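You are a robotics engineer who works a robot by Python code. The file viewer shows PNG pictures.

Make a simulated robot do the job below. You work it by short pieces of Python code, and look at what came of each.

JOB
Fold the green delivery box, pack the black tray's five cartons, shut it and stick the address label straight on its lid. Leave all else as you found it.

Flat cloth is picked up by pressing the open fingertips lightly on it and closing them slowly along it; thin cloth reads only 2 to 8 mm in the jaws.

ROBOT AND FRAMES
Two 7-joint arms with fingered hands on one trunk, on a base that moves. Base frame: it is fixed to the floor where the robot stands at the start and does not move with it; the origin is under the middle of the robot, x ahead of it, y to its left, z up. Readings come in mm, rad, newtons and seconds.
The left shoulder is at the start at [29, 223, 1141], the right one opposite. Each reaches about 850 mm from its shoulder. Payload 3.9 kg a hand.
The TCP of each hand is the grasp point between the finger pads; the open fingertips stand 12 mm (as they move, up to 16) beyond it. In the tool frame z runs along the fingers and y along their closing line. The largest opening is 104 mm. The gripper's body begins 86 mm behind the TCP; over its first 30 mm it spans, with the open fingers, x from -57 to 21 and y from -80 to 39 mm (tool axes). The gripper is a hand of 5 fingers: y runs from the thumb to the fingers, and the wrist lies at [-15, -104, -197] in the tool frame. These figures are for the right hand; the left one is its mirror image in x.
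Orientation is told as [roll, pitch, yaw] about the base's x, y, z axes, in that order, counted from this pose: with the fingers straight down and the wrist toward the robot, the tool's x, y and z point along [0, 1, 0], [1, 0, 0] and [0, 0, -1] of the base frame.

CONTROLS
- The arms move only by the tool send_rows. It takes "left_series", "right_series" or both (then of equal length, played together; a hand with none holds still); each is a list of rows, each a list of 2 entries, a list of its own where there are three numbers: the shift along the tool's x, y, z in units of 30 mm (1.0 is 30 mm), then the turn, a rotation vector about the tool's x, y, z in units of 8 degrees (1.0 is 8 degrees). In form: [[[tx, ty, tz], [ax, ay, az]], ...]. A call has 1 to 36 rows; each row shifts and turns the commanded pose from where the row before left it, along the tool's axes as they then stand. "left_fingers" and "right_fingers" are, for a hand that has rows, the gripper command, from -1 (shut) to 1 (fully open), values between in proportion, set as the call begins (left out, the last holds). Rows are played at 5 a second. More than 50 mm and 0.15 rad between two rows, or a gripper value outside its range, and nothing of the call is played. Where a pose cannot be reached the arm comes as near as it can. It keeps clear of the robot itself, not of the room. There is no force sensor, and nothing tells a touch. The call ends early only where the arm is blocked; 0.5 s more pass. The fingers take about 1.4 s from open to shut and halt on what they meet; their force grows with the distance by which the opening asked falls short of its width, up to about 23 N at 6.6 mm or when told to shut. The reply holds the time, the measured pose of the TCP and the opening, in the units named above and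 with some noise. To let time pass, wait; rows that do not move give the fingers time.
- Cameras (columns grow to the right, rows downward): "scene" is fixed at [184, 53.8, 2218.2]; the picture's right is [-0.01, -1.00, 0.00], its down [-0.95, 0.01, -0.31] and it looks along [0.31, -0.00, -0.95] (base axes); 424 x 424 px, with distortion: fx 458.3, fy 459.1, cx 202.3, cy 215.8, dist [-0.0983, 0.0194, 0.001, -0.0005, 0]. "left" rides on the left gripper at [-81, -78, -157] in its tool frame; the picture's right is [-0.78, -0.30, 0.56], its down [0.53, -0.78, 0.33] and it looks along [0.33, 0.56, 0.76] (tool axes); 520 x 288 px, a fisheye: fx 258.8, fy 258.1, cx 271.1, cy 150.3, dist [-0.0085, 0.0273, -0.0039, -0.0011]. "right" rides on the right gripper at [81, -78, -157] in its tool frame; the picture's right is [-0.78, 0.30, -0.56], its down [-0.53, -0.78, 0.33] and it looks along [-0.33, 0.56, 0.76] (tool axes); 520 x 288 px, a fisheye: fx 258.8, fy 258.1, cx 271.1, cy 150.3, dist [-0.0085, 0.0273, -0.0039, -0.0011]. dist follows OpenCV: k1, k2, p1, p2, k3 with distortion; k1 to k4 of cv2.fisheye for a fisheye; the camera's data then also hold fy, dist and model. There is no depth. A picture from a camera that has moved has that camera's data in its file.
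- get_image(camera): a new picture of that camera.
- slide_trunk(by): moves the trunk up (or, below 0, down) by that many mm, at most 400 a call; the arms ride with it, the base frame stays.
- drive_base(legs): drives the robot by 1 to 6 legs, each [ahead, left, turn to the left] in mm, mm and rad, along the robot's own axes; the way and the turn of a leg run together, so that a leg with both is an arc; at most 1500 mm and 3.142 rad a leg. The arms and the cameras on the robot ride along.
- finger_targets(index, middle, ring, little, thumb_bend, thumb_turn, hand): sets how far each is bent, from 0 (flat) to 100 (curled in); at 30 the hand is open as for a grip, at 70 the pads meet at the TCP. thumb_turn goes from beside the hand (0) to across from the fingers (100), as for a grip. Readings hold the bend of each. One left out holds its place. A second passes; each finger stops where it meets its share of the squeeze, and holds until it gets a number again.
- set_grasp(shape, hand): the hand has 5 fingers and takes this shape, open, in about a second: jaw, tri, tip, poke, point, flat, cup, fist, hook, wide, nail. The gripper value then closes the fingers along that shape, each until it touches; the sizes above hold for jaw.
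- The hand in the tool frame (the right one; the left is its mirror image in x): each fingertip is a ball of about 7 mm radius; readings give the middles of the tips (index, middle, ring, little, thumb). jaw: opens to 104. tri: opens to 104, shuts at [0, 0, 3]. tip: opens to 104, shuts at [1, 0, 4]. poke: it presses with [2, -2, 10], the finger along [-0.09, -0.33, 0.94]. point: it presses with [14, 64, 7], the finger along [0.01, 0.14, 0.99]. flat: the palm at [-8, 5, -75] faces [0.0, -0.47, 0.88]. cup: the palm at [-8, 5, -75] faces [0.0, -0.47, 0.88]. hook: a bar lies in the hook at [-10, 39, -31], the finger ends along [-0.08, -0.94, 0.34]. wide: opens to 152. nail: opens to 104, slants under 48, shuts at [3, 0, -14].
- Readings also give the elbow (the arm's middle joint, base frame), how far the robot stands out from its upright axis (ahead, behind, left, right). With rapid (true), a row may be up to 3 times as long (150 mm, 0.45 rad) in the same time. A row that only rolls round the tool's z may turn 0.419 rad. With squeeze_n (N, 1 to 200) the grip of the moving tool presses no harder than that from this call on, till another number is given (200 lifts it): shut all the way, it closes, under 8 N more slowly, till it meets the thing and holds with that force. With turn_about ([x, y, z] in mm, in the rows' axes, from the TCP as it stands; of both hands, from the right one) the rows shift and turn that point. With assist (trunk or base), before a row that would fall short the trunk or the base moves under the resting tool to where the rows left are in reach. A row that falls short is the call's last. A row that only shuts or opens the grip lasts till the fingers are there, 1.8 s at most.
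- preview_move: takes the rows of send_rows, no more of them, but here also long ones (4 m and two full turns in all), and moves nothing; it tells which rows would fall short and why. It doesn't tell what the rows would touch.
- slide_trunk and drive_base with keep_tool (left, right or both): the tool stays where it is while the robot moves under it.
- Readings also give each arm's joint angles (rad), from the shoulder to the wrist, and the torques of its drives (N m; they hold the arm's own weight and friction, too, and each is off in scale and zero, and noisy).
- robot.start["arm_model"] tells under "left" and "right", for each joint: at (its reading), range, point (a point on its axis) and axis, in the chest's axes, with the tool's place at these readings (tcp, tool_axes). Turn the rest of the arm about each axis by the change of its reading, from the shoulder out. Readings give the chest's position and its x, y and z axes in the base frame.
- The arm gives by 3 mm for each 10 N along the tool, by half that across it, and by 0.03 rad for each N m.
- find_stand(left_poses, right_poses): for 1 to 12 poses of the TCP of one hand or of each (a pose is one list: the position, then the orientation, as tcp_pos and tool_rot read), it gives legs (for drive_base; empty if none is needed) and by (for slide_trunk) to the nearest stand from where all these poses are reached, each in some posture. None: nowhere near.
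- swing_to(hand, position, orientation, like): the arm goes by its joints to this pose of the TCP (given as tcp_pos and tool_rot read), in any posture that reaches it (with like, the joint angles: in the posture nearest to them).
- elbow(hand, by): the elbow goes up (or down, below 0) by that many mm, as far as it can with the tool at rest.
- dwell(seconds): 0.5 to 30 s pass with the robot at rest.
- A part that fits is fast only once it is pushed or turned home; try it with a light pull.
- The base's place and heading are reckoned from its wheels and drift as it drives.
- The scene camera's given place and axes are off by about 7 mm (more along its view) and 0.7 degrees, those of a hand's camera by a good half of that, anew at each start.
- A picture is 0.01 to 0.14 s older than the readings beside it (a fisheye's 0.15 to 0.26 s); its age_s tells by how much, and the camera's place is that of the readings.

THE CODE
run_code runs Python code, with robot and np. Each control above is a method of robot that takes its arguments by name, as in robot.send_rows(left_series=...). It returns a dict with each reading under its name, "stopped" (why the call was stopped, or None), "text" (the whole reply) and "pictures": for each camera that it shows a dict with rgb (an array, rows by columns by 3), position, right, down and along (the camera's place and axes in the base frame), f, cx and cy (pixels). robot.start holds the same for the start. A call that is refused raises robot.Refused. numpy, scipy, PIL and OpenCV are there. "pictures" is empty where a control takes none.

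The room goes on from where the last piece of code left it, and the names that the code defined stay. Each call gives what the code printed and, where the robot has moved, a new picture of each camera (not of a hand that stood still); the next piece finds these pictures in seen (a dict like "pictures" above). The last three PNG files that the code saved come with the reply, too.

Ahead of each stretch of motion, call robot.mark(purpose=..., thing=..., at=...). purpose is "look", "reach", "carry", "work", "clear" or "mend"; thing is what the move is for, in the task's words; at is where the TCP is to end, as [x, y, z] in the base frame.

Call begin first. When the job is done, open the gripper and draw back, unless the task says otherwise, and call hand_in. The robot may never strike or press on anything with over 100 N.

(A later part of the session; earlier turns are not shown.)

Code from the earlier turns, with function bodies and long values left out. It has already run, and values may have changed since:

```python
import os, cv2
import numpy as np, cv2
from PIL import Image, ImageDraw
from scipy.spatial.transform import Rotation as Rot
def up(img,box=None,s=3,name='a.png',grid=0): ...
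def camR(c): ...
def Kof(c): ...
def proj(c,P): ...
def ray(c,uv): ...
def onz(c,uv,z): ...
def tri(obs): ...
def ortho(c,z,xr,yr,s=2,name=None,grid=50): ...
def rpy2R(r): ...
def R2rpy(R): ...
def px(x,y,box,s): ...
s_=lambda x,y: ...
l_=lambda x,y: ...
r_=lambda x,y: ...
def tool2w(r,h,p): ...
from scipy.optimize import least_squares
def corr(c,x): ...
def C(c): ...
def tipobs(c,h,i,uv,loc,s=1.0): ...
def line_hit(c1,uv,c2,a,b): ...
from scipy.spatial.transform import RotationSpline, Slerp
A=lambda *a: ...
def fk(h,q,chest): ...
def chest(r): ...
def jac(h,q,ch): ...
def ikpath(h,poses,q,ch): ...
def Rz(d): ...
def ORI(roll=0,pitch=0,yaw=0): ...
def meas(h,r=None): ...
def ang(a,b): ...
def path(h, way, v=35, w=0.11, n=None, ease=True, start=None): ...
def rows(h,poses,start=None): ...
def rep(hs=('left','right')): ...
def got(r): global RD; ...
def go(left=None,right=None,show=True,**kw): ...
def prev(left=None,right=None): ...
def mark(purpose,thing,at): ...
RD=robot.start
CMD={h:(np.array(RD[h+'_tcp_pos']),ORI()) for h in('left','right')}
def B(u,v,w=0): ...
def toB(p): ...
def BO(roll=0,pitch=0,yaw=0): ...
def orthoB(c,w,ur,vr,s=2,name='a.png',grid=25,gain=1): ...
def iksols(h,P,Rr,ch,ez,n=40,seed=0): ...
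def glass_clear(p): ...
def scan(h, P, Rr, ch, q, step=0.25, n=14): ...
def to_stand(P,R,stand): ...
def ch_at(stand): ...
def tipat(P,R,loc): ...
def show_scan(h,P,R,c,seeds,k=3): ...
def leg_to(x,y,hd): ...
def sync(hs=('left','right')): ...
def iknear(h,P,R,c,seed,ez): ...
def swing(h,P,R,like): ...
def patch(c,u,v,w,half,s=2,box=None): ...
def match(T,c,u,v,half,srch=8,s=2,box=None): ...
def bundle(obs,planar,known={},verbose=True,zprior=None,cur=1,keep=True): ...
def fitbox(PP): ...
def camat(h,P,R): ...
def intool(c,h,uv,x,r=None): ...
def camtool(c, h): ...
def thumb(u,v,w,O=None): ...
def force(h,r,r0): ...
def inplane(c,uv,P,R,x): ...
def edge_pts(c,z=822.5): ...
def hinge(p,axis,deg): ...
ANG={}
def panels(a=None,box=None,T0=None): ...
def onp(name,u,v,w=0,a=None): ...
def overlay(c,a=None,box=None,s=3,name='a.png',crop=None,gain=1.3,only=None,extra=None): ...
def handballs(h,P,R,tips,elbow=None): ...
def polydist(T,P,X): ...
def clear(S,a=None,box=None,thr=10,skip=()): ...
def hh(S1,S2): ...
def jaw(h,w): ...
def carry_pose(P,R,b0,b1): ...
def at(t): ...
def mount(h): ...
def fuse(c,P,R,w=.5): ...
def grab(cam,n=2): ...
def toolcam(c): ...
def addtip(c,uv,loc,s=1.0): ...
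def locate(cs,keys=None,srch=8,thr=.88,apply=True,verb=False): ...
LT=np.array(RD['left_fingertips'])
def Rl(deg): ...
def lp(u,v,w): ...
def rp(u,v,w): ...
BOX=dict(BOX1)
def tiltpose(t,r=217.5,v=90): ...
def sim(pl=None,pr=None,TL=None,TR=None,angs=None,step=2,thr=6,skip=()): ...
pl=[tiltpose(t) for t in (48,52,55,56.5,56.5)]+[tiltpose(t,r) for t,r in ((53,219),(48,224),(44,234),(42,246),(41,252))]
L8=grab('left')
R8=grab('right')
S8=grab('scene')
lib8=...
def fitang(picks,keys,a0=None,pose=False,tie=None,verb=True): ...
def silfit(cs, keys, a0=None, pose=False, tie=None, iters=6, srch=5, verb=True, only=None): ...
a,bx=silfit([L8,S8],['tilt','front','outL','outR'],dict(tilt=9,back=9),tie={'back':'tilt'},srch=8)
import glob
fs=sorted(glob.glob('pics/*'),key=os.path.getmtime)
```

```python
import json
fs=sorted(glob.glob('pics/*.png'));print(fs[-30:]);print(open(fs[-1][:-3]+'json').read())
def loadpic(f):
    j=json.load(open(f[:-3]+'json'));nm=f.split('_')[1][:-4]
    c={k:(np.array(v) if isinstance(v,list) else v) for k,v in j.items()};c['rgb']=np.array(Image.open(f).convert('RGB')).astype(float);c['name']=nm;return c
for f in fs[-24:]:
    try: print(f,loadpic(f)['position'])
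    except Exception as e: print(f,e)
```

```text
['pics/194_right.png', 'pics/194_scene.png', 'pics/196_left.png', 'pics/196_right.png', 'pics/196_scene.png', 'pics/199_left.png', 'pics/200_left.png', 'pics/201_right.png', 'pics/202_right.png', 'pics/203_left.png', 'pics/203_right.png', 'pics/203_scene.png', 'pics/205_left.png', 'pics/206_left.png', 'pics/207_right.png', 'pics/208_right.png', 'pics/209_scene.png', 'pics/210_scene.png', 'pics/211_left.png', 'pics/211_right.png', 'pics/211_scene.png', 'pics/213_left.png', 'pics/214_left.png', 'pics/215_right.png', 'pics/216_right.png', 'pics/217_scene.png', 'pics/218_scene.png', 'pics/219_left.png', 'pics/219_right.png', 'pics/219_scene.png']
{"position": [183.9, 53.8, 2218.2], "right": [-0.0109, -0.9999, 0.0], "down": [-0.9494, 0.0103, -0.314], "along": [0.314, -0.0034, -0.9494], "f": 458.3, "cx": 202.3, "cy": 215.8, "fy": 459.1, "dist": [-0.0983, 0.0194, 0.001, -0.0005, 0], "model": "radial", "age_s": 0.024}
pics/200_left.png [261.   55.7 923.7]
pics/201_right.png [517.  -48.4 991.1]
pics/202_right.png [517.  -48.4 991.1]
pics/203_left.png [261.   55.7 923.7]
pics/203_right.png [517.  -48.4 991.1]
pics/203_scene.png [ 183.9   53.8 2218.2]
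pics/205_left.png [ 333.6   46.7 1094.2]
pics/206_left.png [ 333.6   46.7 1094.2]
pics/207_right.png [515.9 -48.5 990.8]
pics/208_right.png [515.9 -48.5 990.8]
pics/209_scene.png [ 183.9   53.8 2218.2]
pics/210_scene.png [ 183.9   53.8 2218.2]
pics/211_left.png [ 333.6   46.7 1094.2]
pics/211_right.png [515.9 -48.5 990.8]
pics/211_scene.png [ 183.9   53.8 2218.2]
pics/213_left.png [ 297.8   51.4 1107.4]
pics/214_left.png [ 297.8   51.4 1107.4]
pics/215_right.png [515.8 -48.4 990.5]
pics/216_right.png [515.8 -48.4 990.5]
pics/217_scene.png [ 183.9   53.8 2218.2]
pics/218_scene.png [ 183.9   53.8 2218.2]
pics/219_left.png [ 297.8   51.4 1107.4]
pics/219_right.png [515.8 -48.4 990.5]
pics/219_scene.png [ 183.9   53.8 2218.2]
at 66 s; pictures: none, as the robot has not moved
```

```python
La,Ra_,Sa=[loadpic(f'pics/211_{n}.png') for n in('left','right','scene')]
fitang([(Ra_,A(189.7,36),'base',56,111.7),(Ra_,A(172.3,13.5),'base',24,111.7)],['tilt'],dict(tilt=40,back=40),tie={'back':'tilt'})
fitang([(R8,A(180,41.5),'base',56,111.7),(R8,A(149,32),'base',24,111.7),(R8,A(94,16),'base',-24,111.7),(R8,A(57,7.5),'base',-56,111.7)],['tilt'],dict(tilt=10,back=10),tie={'back':'tilt'})
a,bx=silfit([La,Sa],['tilt','front','outL','outR'],dict(tilt=42,back=42,front=3),tie={'back':'tilt'},srch=5)
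overlay(Sa,a,crop=(120,190,350,300),s=6,name='c.png');overlay(La,a,crop=(150,0,520,288),s=4,name='a.png')
overlay(L8,dict(tilt=10,back=10,front=-3),crop=(250,0,520,288),s=5,name='b.png')
```

```text
{'tilt': 42.3} [] res [ 0.4 -0.3 -0.6 -0.9]
{'tilt': 10.3} [] res [ 1.4  0.8 -0.1 -0.   1.2  0.8  0.6 -0.1]
{'tilt': (41.6, 0.1), 'front': (7.9, 0.2), 'outL': (1.1, 0.3), 'outR': (1.0, 0.2)} [515.7  -1.5 822.3] -6.26 n [301, 262] med 0.4
at 66 s; pictures: c.png, a.png, b.png
```

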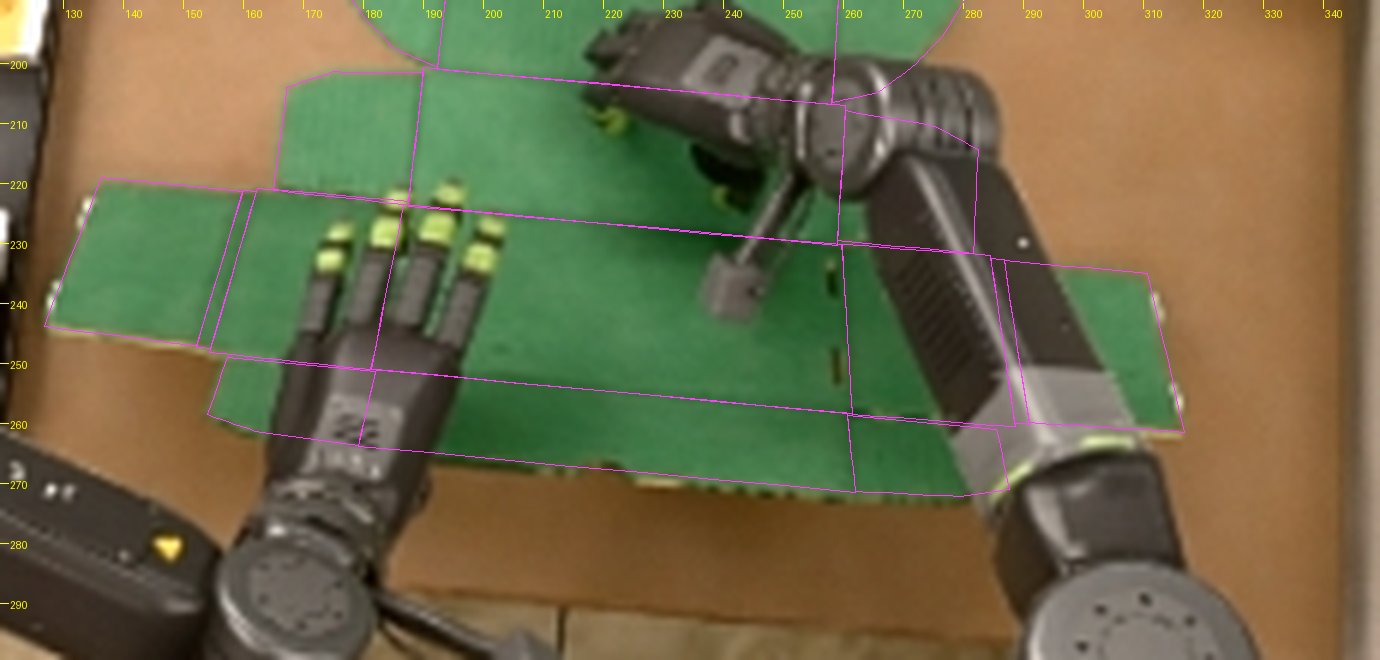

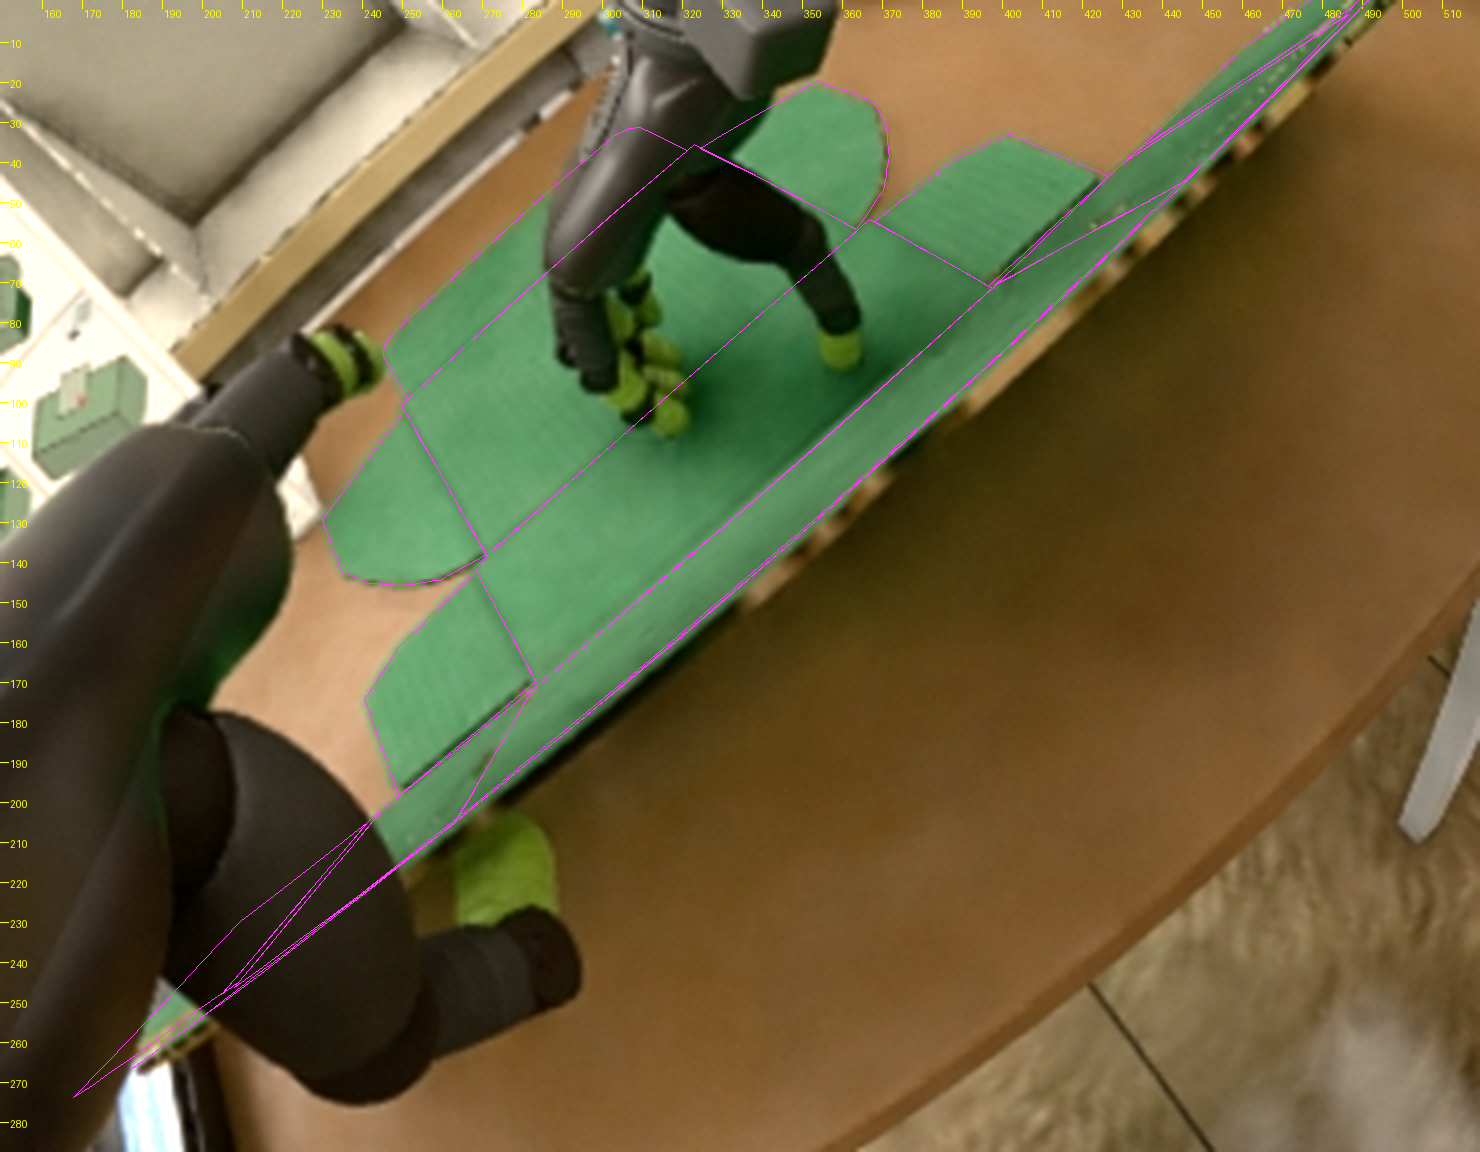

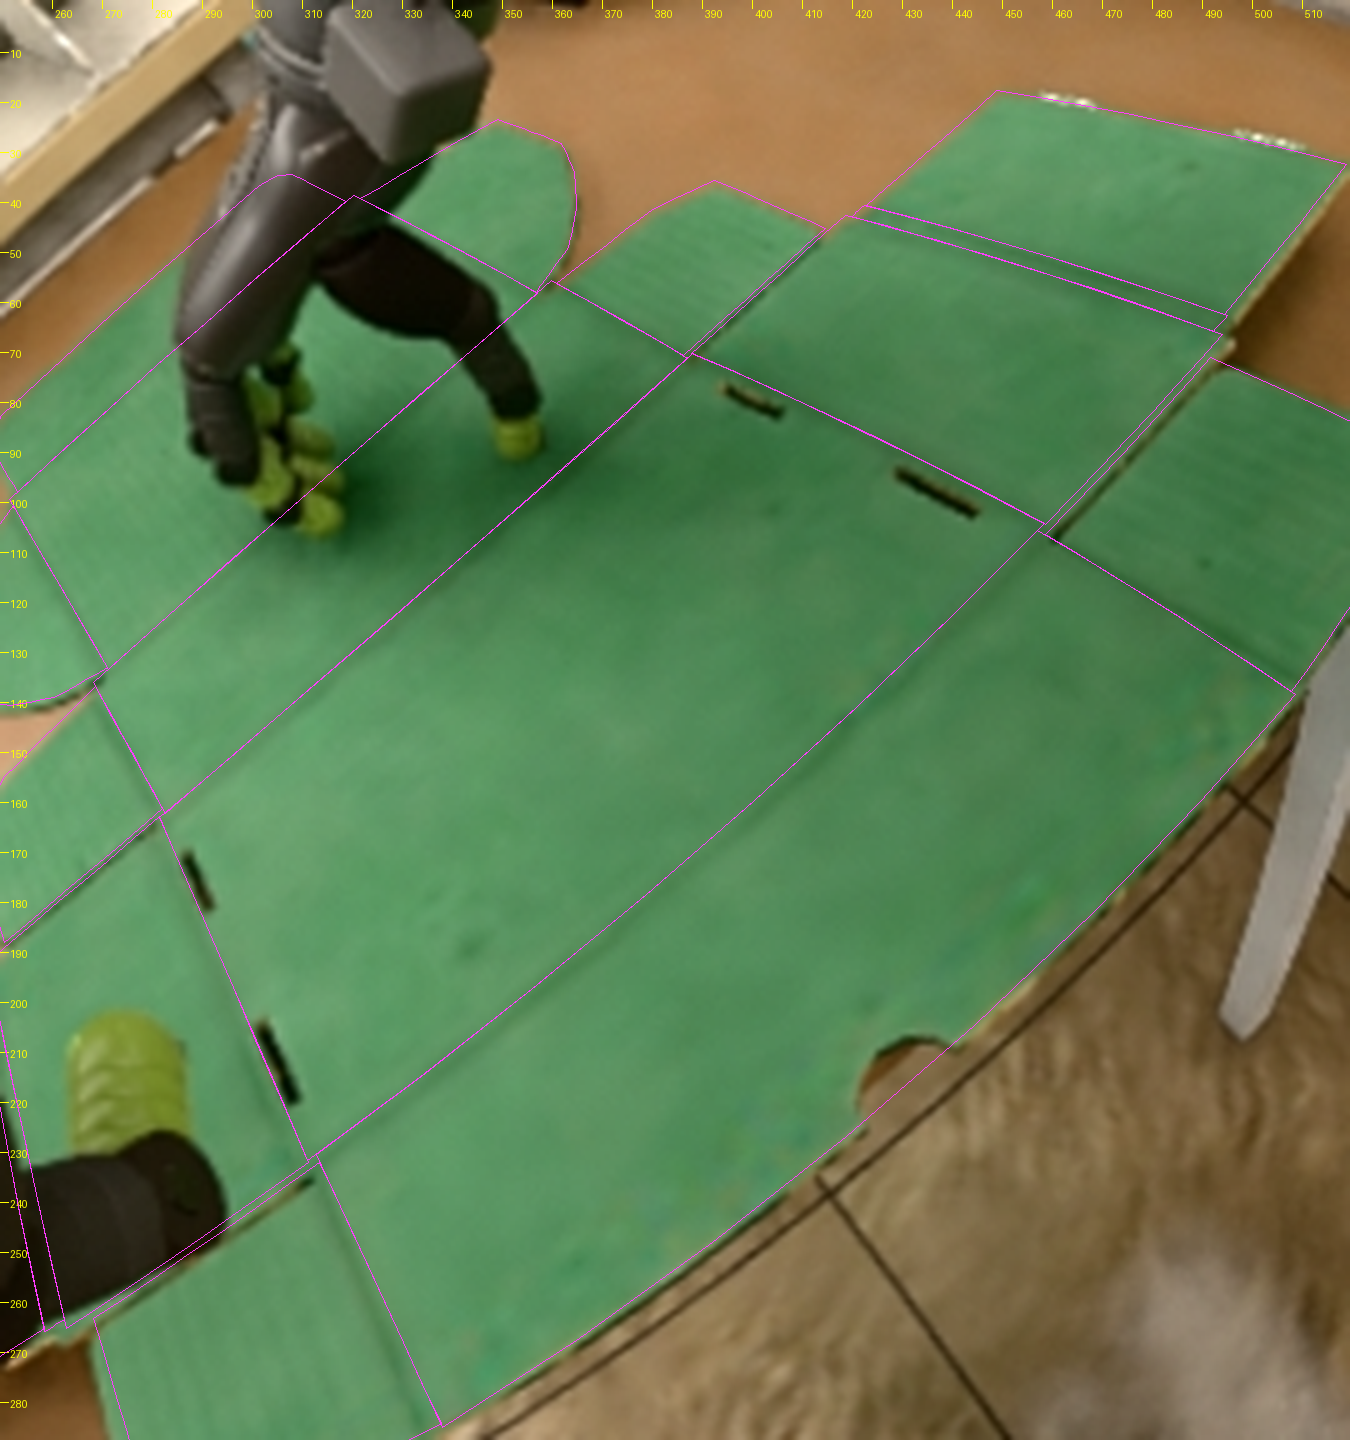

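```python
pl=[tiltpose(t,r) for t,r in ((37,254),(30,255),(22,255),(14,254),(8,250),(6,238),(6,225),(8,218))]
pl+=[tiltpose(t) for t in (12,18,25,32,39,45,50,54,56.5,57.5,57.5)]+[tiltpose(t) for t in (55,51,46,41,36,32,28,25,22,19,17)]
mark('mend','green delivery box',tiltpose(57.5)[0])
go(left=pl)
L8=grab('left');R8=grab('right');S8=grab('scene')
a=dict(tilt=24,back=24)
overlay(L8,a,s=2.5);overlay(R8,a,s=2.5,name='b.png')
```

```text
t 72.2 stopped None
left tcp [412.1  99.  867.1] rpy [  0.  -16.7 -16.3] err [ 0.9 -0.3  0.4] [-0.  -0.1 -0.1] w 97.7 elbow [417.5, 401.1, 1127.3]
   q [1.14, 0.384, -2.063, 2.112, -0.01, -1.651, 1.998] tau [12.92, -1.32, 5.02, 3.7, -1.05, -0.46, -0.06] bend [0.0, 0.0, 0.0, 0.0, 50.0, 100.0]
   tips [[-11.9, 96.2, -25.0], [10.9, 105.6, -19.9], [33.2, 96.3, -24.1], [52.8, 75.9, -36.3], [-3.5, -15.7, -14.7]]
at 72 s; pictures: scene, left, a.png, b.png
```

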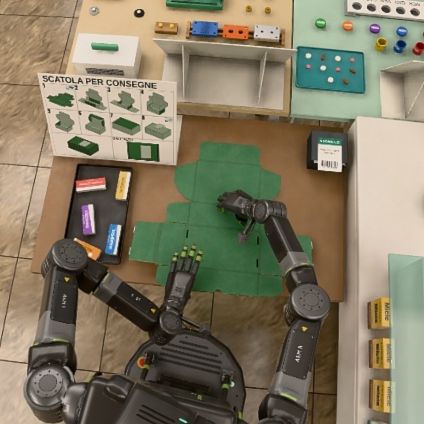

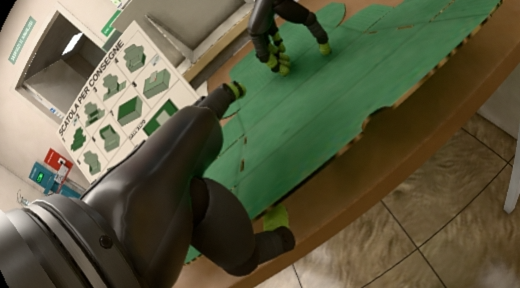

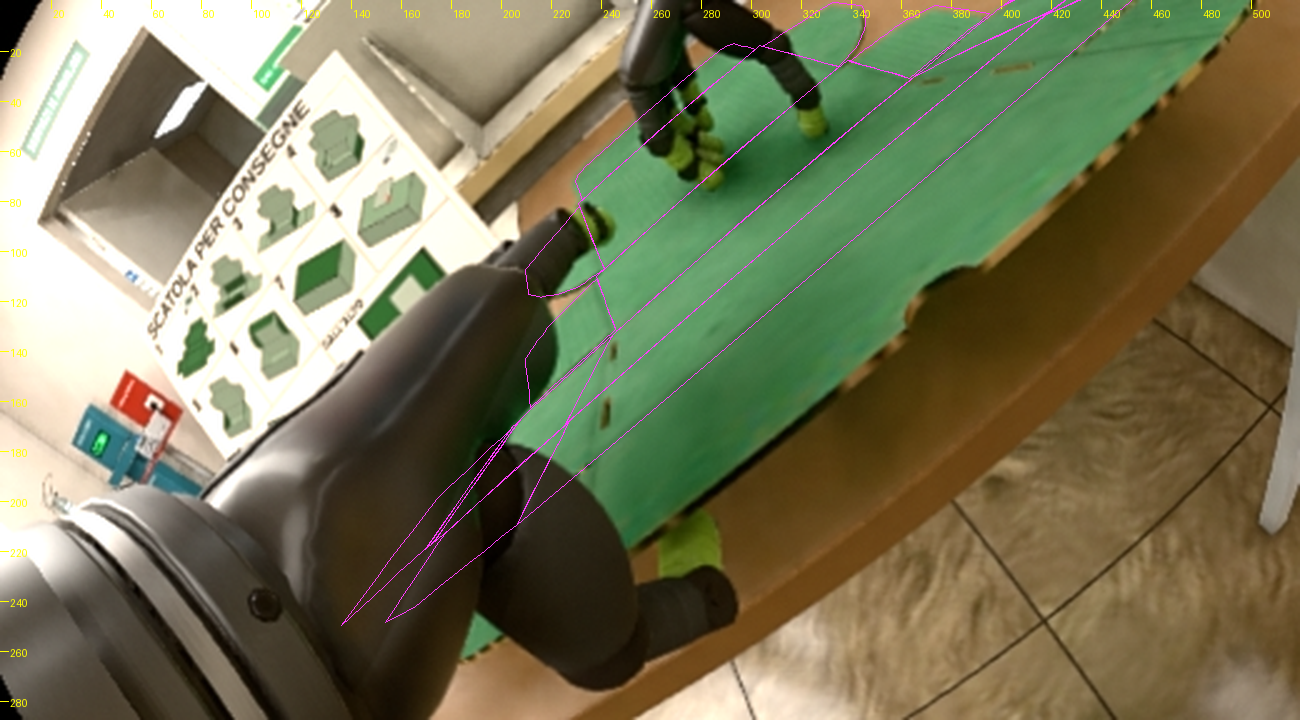

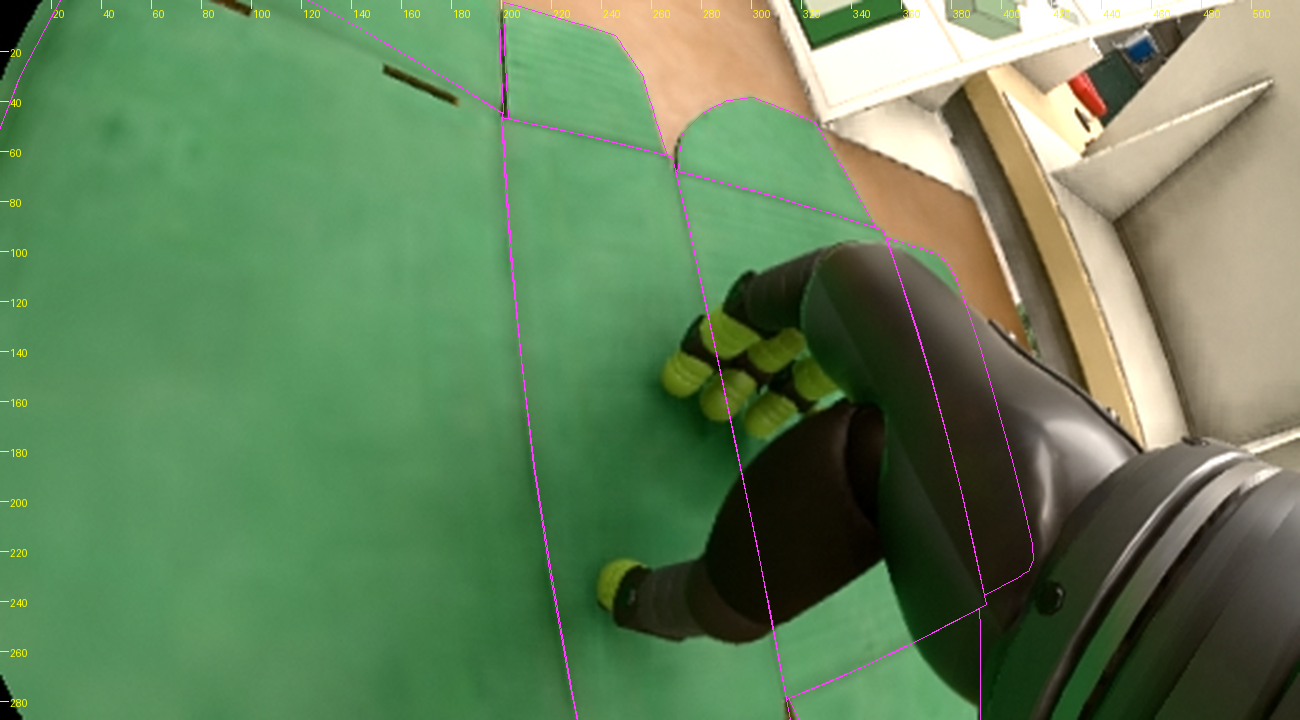

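```python
fitang([(R8,A(182.5,40),'base',56,111.7),(R8,A(152.5,26.5),'base',24,111.7),(R8,A(99,4.5),'base',-24,111.7)],['tilt'],dict(tilt=15,back=15),tie={'back':'tilt'})
a,bx=silfit([L8,S8],['tilt','front','outL','outR'],dict(tilt=17,back=17),tie={'back':'tilt'},srch=6)
overlay(L8,a,crop=(150,0,520,288),s=4);overlay(S8,a,crop=(120,190,350,310),s=6,name='c.png')
```

```text
{'tilt': 17.8} [] res [0.5 0.6 0.1 0.5 1.6 0.8]
{'tilt': (16.6, 0.3), 'front': (5.5, 0.9), 'outL': (0.1, 1.3), 'outR': (-0.5, 0.8)} [515.7  -1.5 822.3] -6.26 n [106, 266] med 0.41
at 72 s; pictures: a.png, c.png
```

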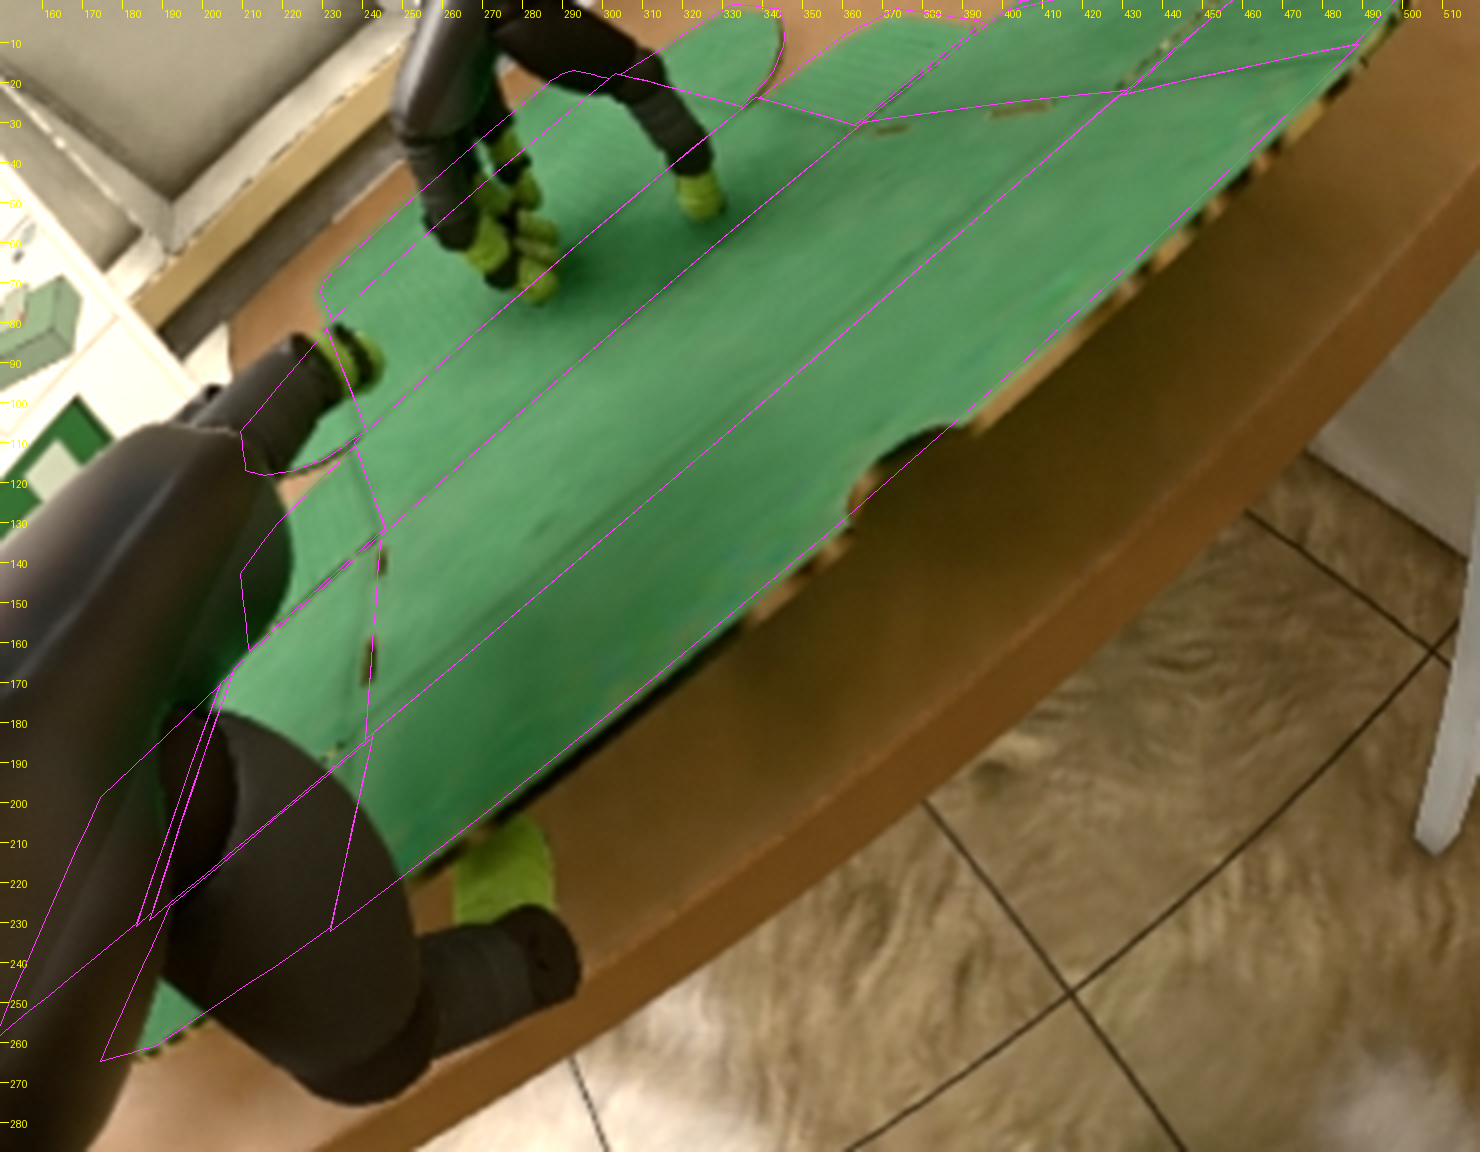

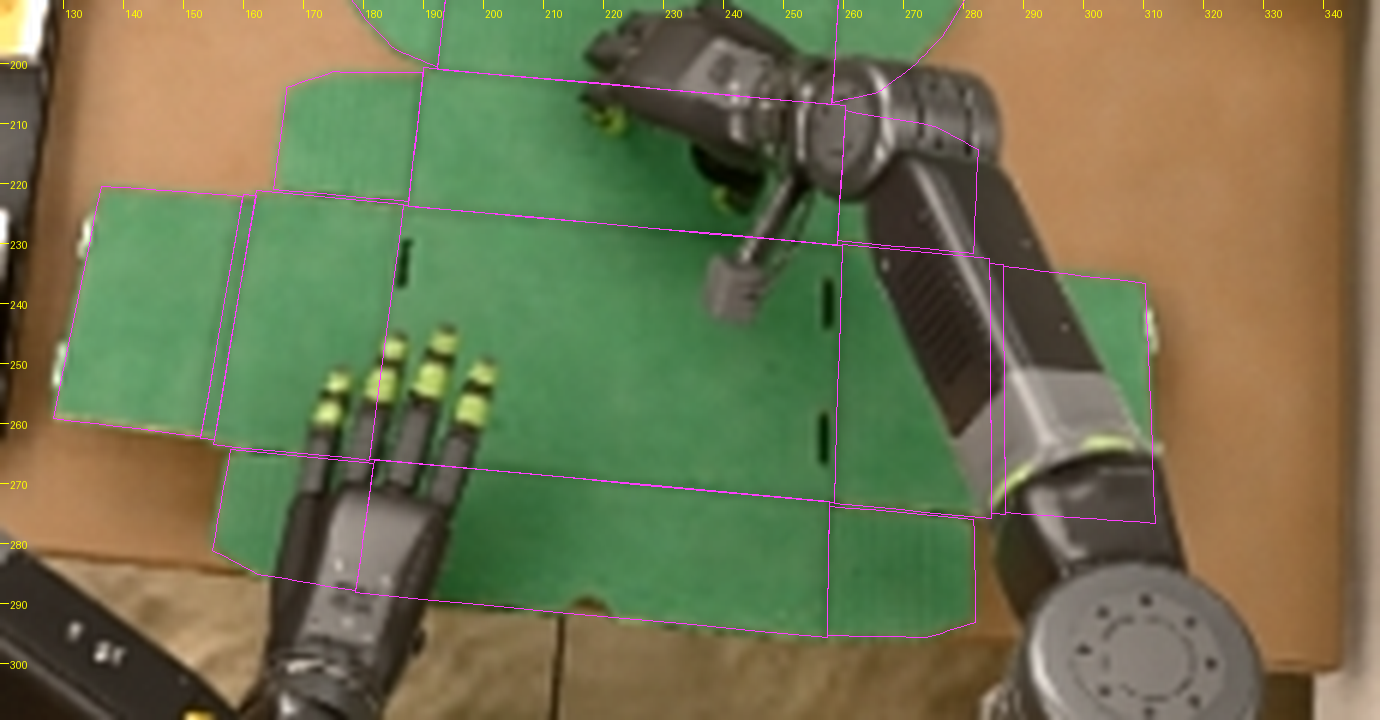

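```python
ORh=BO(0,-0.8,86);P,R=CMD['right'];Rm=Slerp([0,1],Rot.from_matrix([R,ORh]))
pr=path('right',[(P+A(0,0,16),R),(B(50,-50,46),Rm(.6).as_matrix()),(B(-10,-70,50),ORh)])
n1=len(pr)
pr+=[(B(-10-2*i/9,-70,w),ORh) for i,w in enumerate((44,40,36,31,26,21,17,13,9,6.5))]
pl=path('left',[tiltpose(8)],n=n1)+[tiltpose(t) for t in (6.5,5,3.5,2,.5,-.5,-1,-1,-1,-1)]
angs=[dict(tilt=18,back=18)]*n1+[dict(tilt=min(18,max(0,(w-13)/86*57.3)),back=18) for w in (44,40,36,31,26,21,17,13,9,6.5)]
RT=np.array(RD['right_fingertips'])
sim(pl,pr,LT,RT,angs,step=3)
mark('work','green delivery box',pr[-1][0])
go(left=pl,right=pr)
L8=grab('left');R8=grab('right');S8=grab('scene')
a,bx=silfit([L8,S8,R8],['back','lid','tuck'],dict(back=18,lid=-8),pose=True,srch=6)
overlay(L8,a,bx,s=2.5);overlay(R8,a,bx,s=2.5,name='b.png');overlay(S8,a,bx,crop=(120,120,350,320),s=5,name='c.png')
```

```text
0 indexT-cam:115 gl 207 ik 0 0 | L  | R 
3 indexT-index1:104 gl 154 ik 0 0 | L  | R 
6 indexT-middle1:72 gl 115 ik 0 0 | L  | R 
9 indexT-middle1:73 gl 115 ik 0 0 | L  | R base/indexT:0 base/thumbT:1 base/middleT:5 outR/thumbT:5
12 indexT-middle1:73 gl 115 ik 0 0 | L  | R base/indexT:1 base/thumbT:2 base/middleT:3 outR/thumbT:6
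15 indexT-middle1:71 gl 117 ik 0 0 | L front/thumb2:4 front/thumbT:5 front/thumb1:6 | R base/indexT:-2 base/middleT:-2 base/thumbT:-1 base/ringT:2 outR/thumbT:3 base/thumb2:4
16 indexT-middle1:71 gl 117 ik 0 0 | L front/thumb2:4 front/thumbT:5 front/thumb1:6 | R base/indexT:-5 base/middleT:-4 base/thumbT:-4 base/ringT:-1 base/thumb2:2 outR/thumbT:2 base/index2:4 base/middle2:4 outR/thumb2:4
t 76.0 stopped None
left tcp [404.7  98.1 800.8] rpy [  0.1 -20.2 -16.3] err [-0.4 -1.8  0.7] [0.1 0.  0. ] w 97.7 elbow [393.6, 390.3, 1082.8]
   q [1.0, 0.33, -2.149, 1.915, -0.194, -1.604, 2.087] tau [13.33, -0.2, 4.29, 3.46, -1.04, -0.52, -0.04] bend [0.0, 0.0, 0.0, 0.0, 50.0, 100.0]
   tips [[-11.9, 96.2, -25.0], [10.9, 105.6, -19.9], [33.2, 96.3, -24.1], [52.8, 75.9, -36.3], [-3.5, -15.7, -14.7]]
right tcp [498.6 -69.3 833.9] rpy [ 0.1 -0.3 79.4] err [2.5 0.5 5.1] [-0.4  0.1 -0.3] w 60.9 elbow [237.5, -280.3, 1150.4]
   q [1.171, 0.55, -1.646, 1.199, 2.019, -0.878, -1.285] tau [11.61, 2.5, 3.01, 0.07, -0.31, 0.33, -0.06] bend [47.0, 47.0, 47.0, 47.0, 46.0, 99.0]
   tips [[5.9, 36.6, 4.0], [-11.4, 37.0, 3.9], [-27.3, 38.3, 0.4], [-42.2, 39.6, -11.6], [0.8, -38.8, 2.5]]
{'back': (14.4, 0.5), 'lid': (2.3, 0.8), 'tuck': (-1.0, 1.0)} [514.6  -1.2 822.3] -6.28 n [91, 295, 182] med 0.48
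at 76 s; pictures: scene, right, left, a.png, b.png, c.png
```

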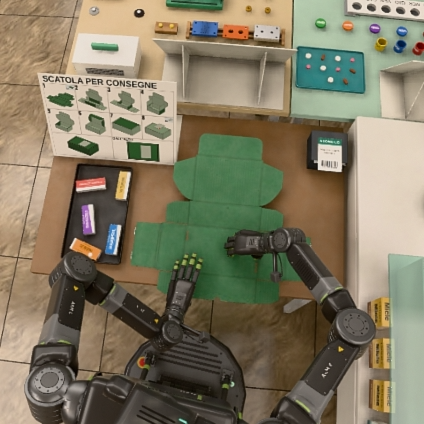

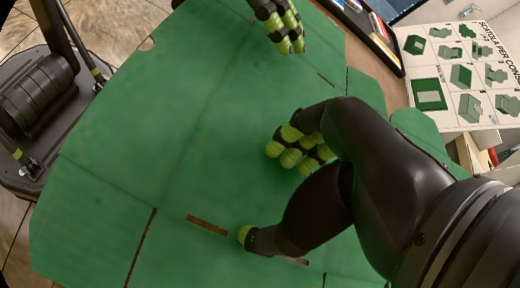

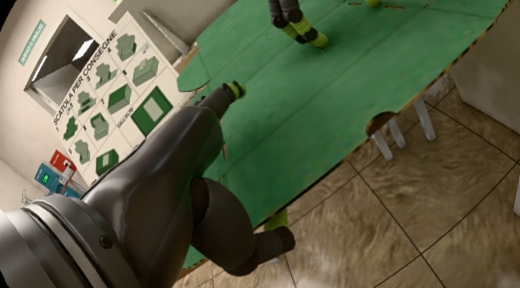

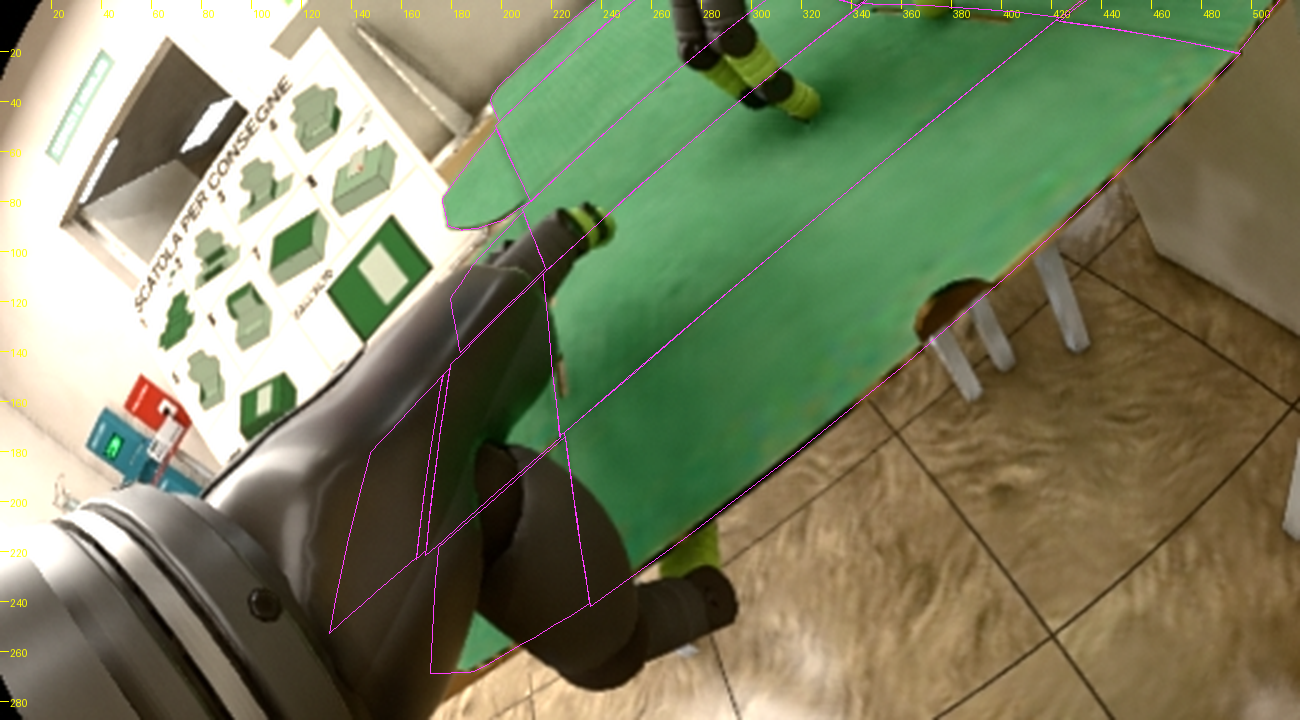

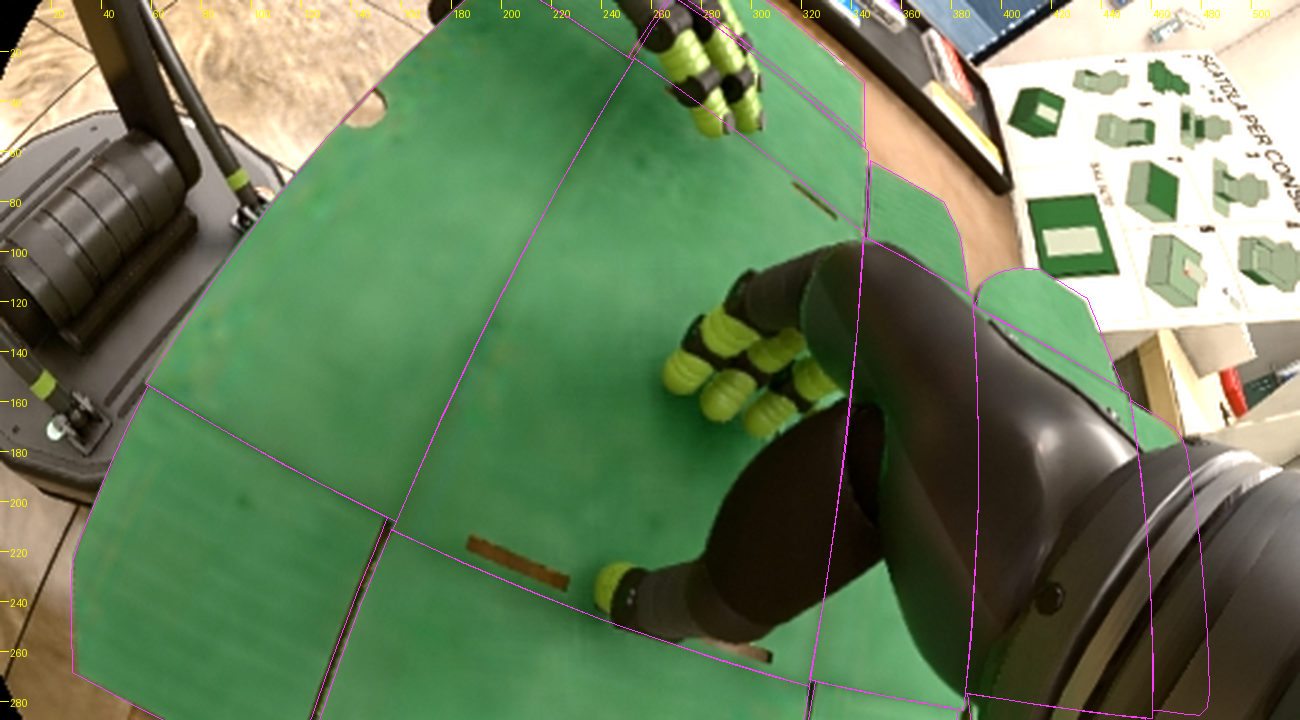

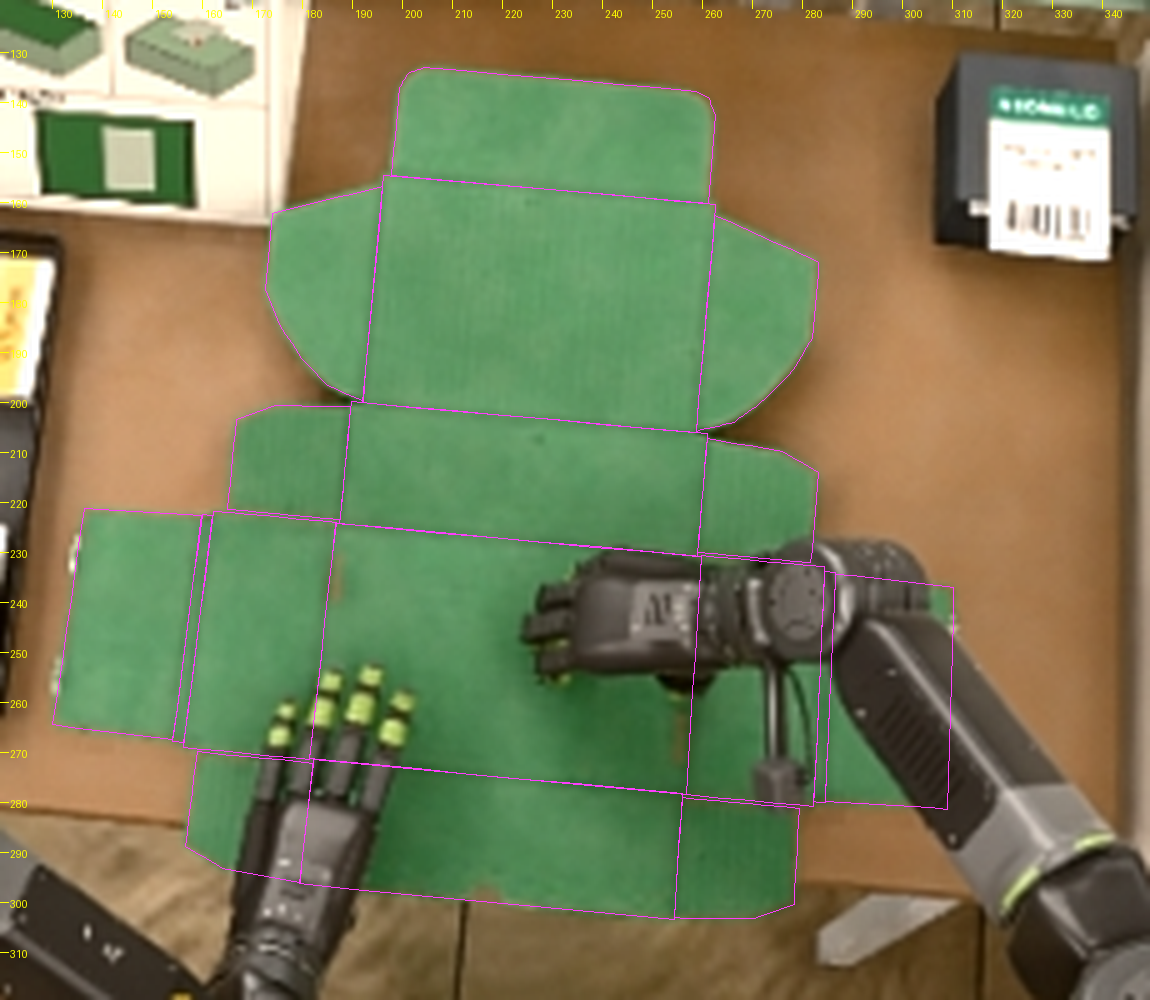

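```python
BOX=bx;ANG.update(back=15,lid=1)
def frontpose(t,r=64,v=88,off=9):
    a=np.radians(t);return thumb(-76.5-r*np.cos(a)-off*np.sin(a),v,-.8+r*np.sin(a)-off*np.cos(a),BO(0,-20+min(t,120)*.1,-10))
ts=[0,6,15,27,40,54,68,82,95,106,114,119,121,121,121,121,118,112,104,95,86,78,72]
pl=[frontpose(t) for t in ts]
sim(pl[8:14],None,LT,RT,[dict(front=t) for t in ts[8:14]],step=2,skip=('base',))
mark('work','green delivery box',frontpose(121)[0])
go(left=pl)
L8=grab('left');R8=grab('right');S8=grab('scene')
a=dict(front=85)
overlay(L8,a,s=2.5);overlay(R8,a,s=2.5,name='b.png')
```

```text
0 indexT-middle1:76 gl 118 ik 0 0 | L front/thumbT:1 | R outR/thumbT:2 outR/thumb2:4
2 indexT-ring1:78 gl 118 ik 0 0 | L front/thumbT:1 front/thumb2:6 | R outR/thumbT:2 outR/thumb2:4
4 indexT-ring1:79 gl 118 ik 0 0 | L front/thumbT:1 front/thumb2:6 | R outR/thumbT:2 outR/thumb2:4
5 indexT-ring1:79 gl 118 ik 0 0 | L front/thumbT:1 front/thumb2:6 | R outR/thumbT:2 outR/thumb2:4
t 81.0 stopped None
left tcp [438.5  92.6 868.5] rpy [  0.1 -12.7 -16.4] err [ 0.1 -2.1 -0. ] [ 0.1  0.1 -0.1] w 97.7 elbow [422.2, 407.1, 1143.2]
   q [1.18, 0.414, -1.995, 2.051, 0.11, -1.522, 1.932] tau [13.84, -0.22, 5.3, 2.63, -0.81, -0.19, 0.01] bend [0.0, 0.0, 0.0, 0.0, 50.0, 100.0]
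   tips [[-11.9, 96.2, -25.0], [10.9, 105.6, -19.9], [33.2, 96.3, -24.1], [52.8, 75.9, -36.3], [-2.2, -16.3, -15.3]]
at 81 s; pictures: scene, left, a.png, b.png
```

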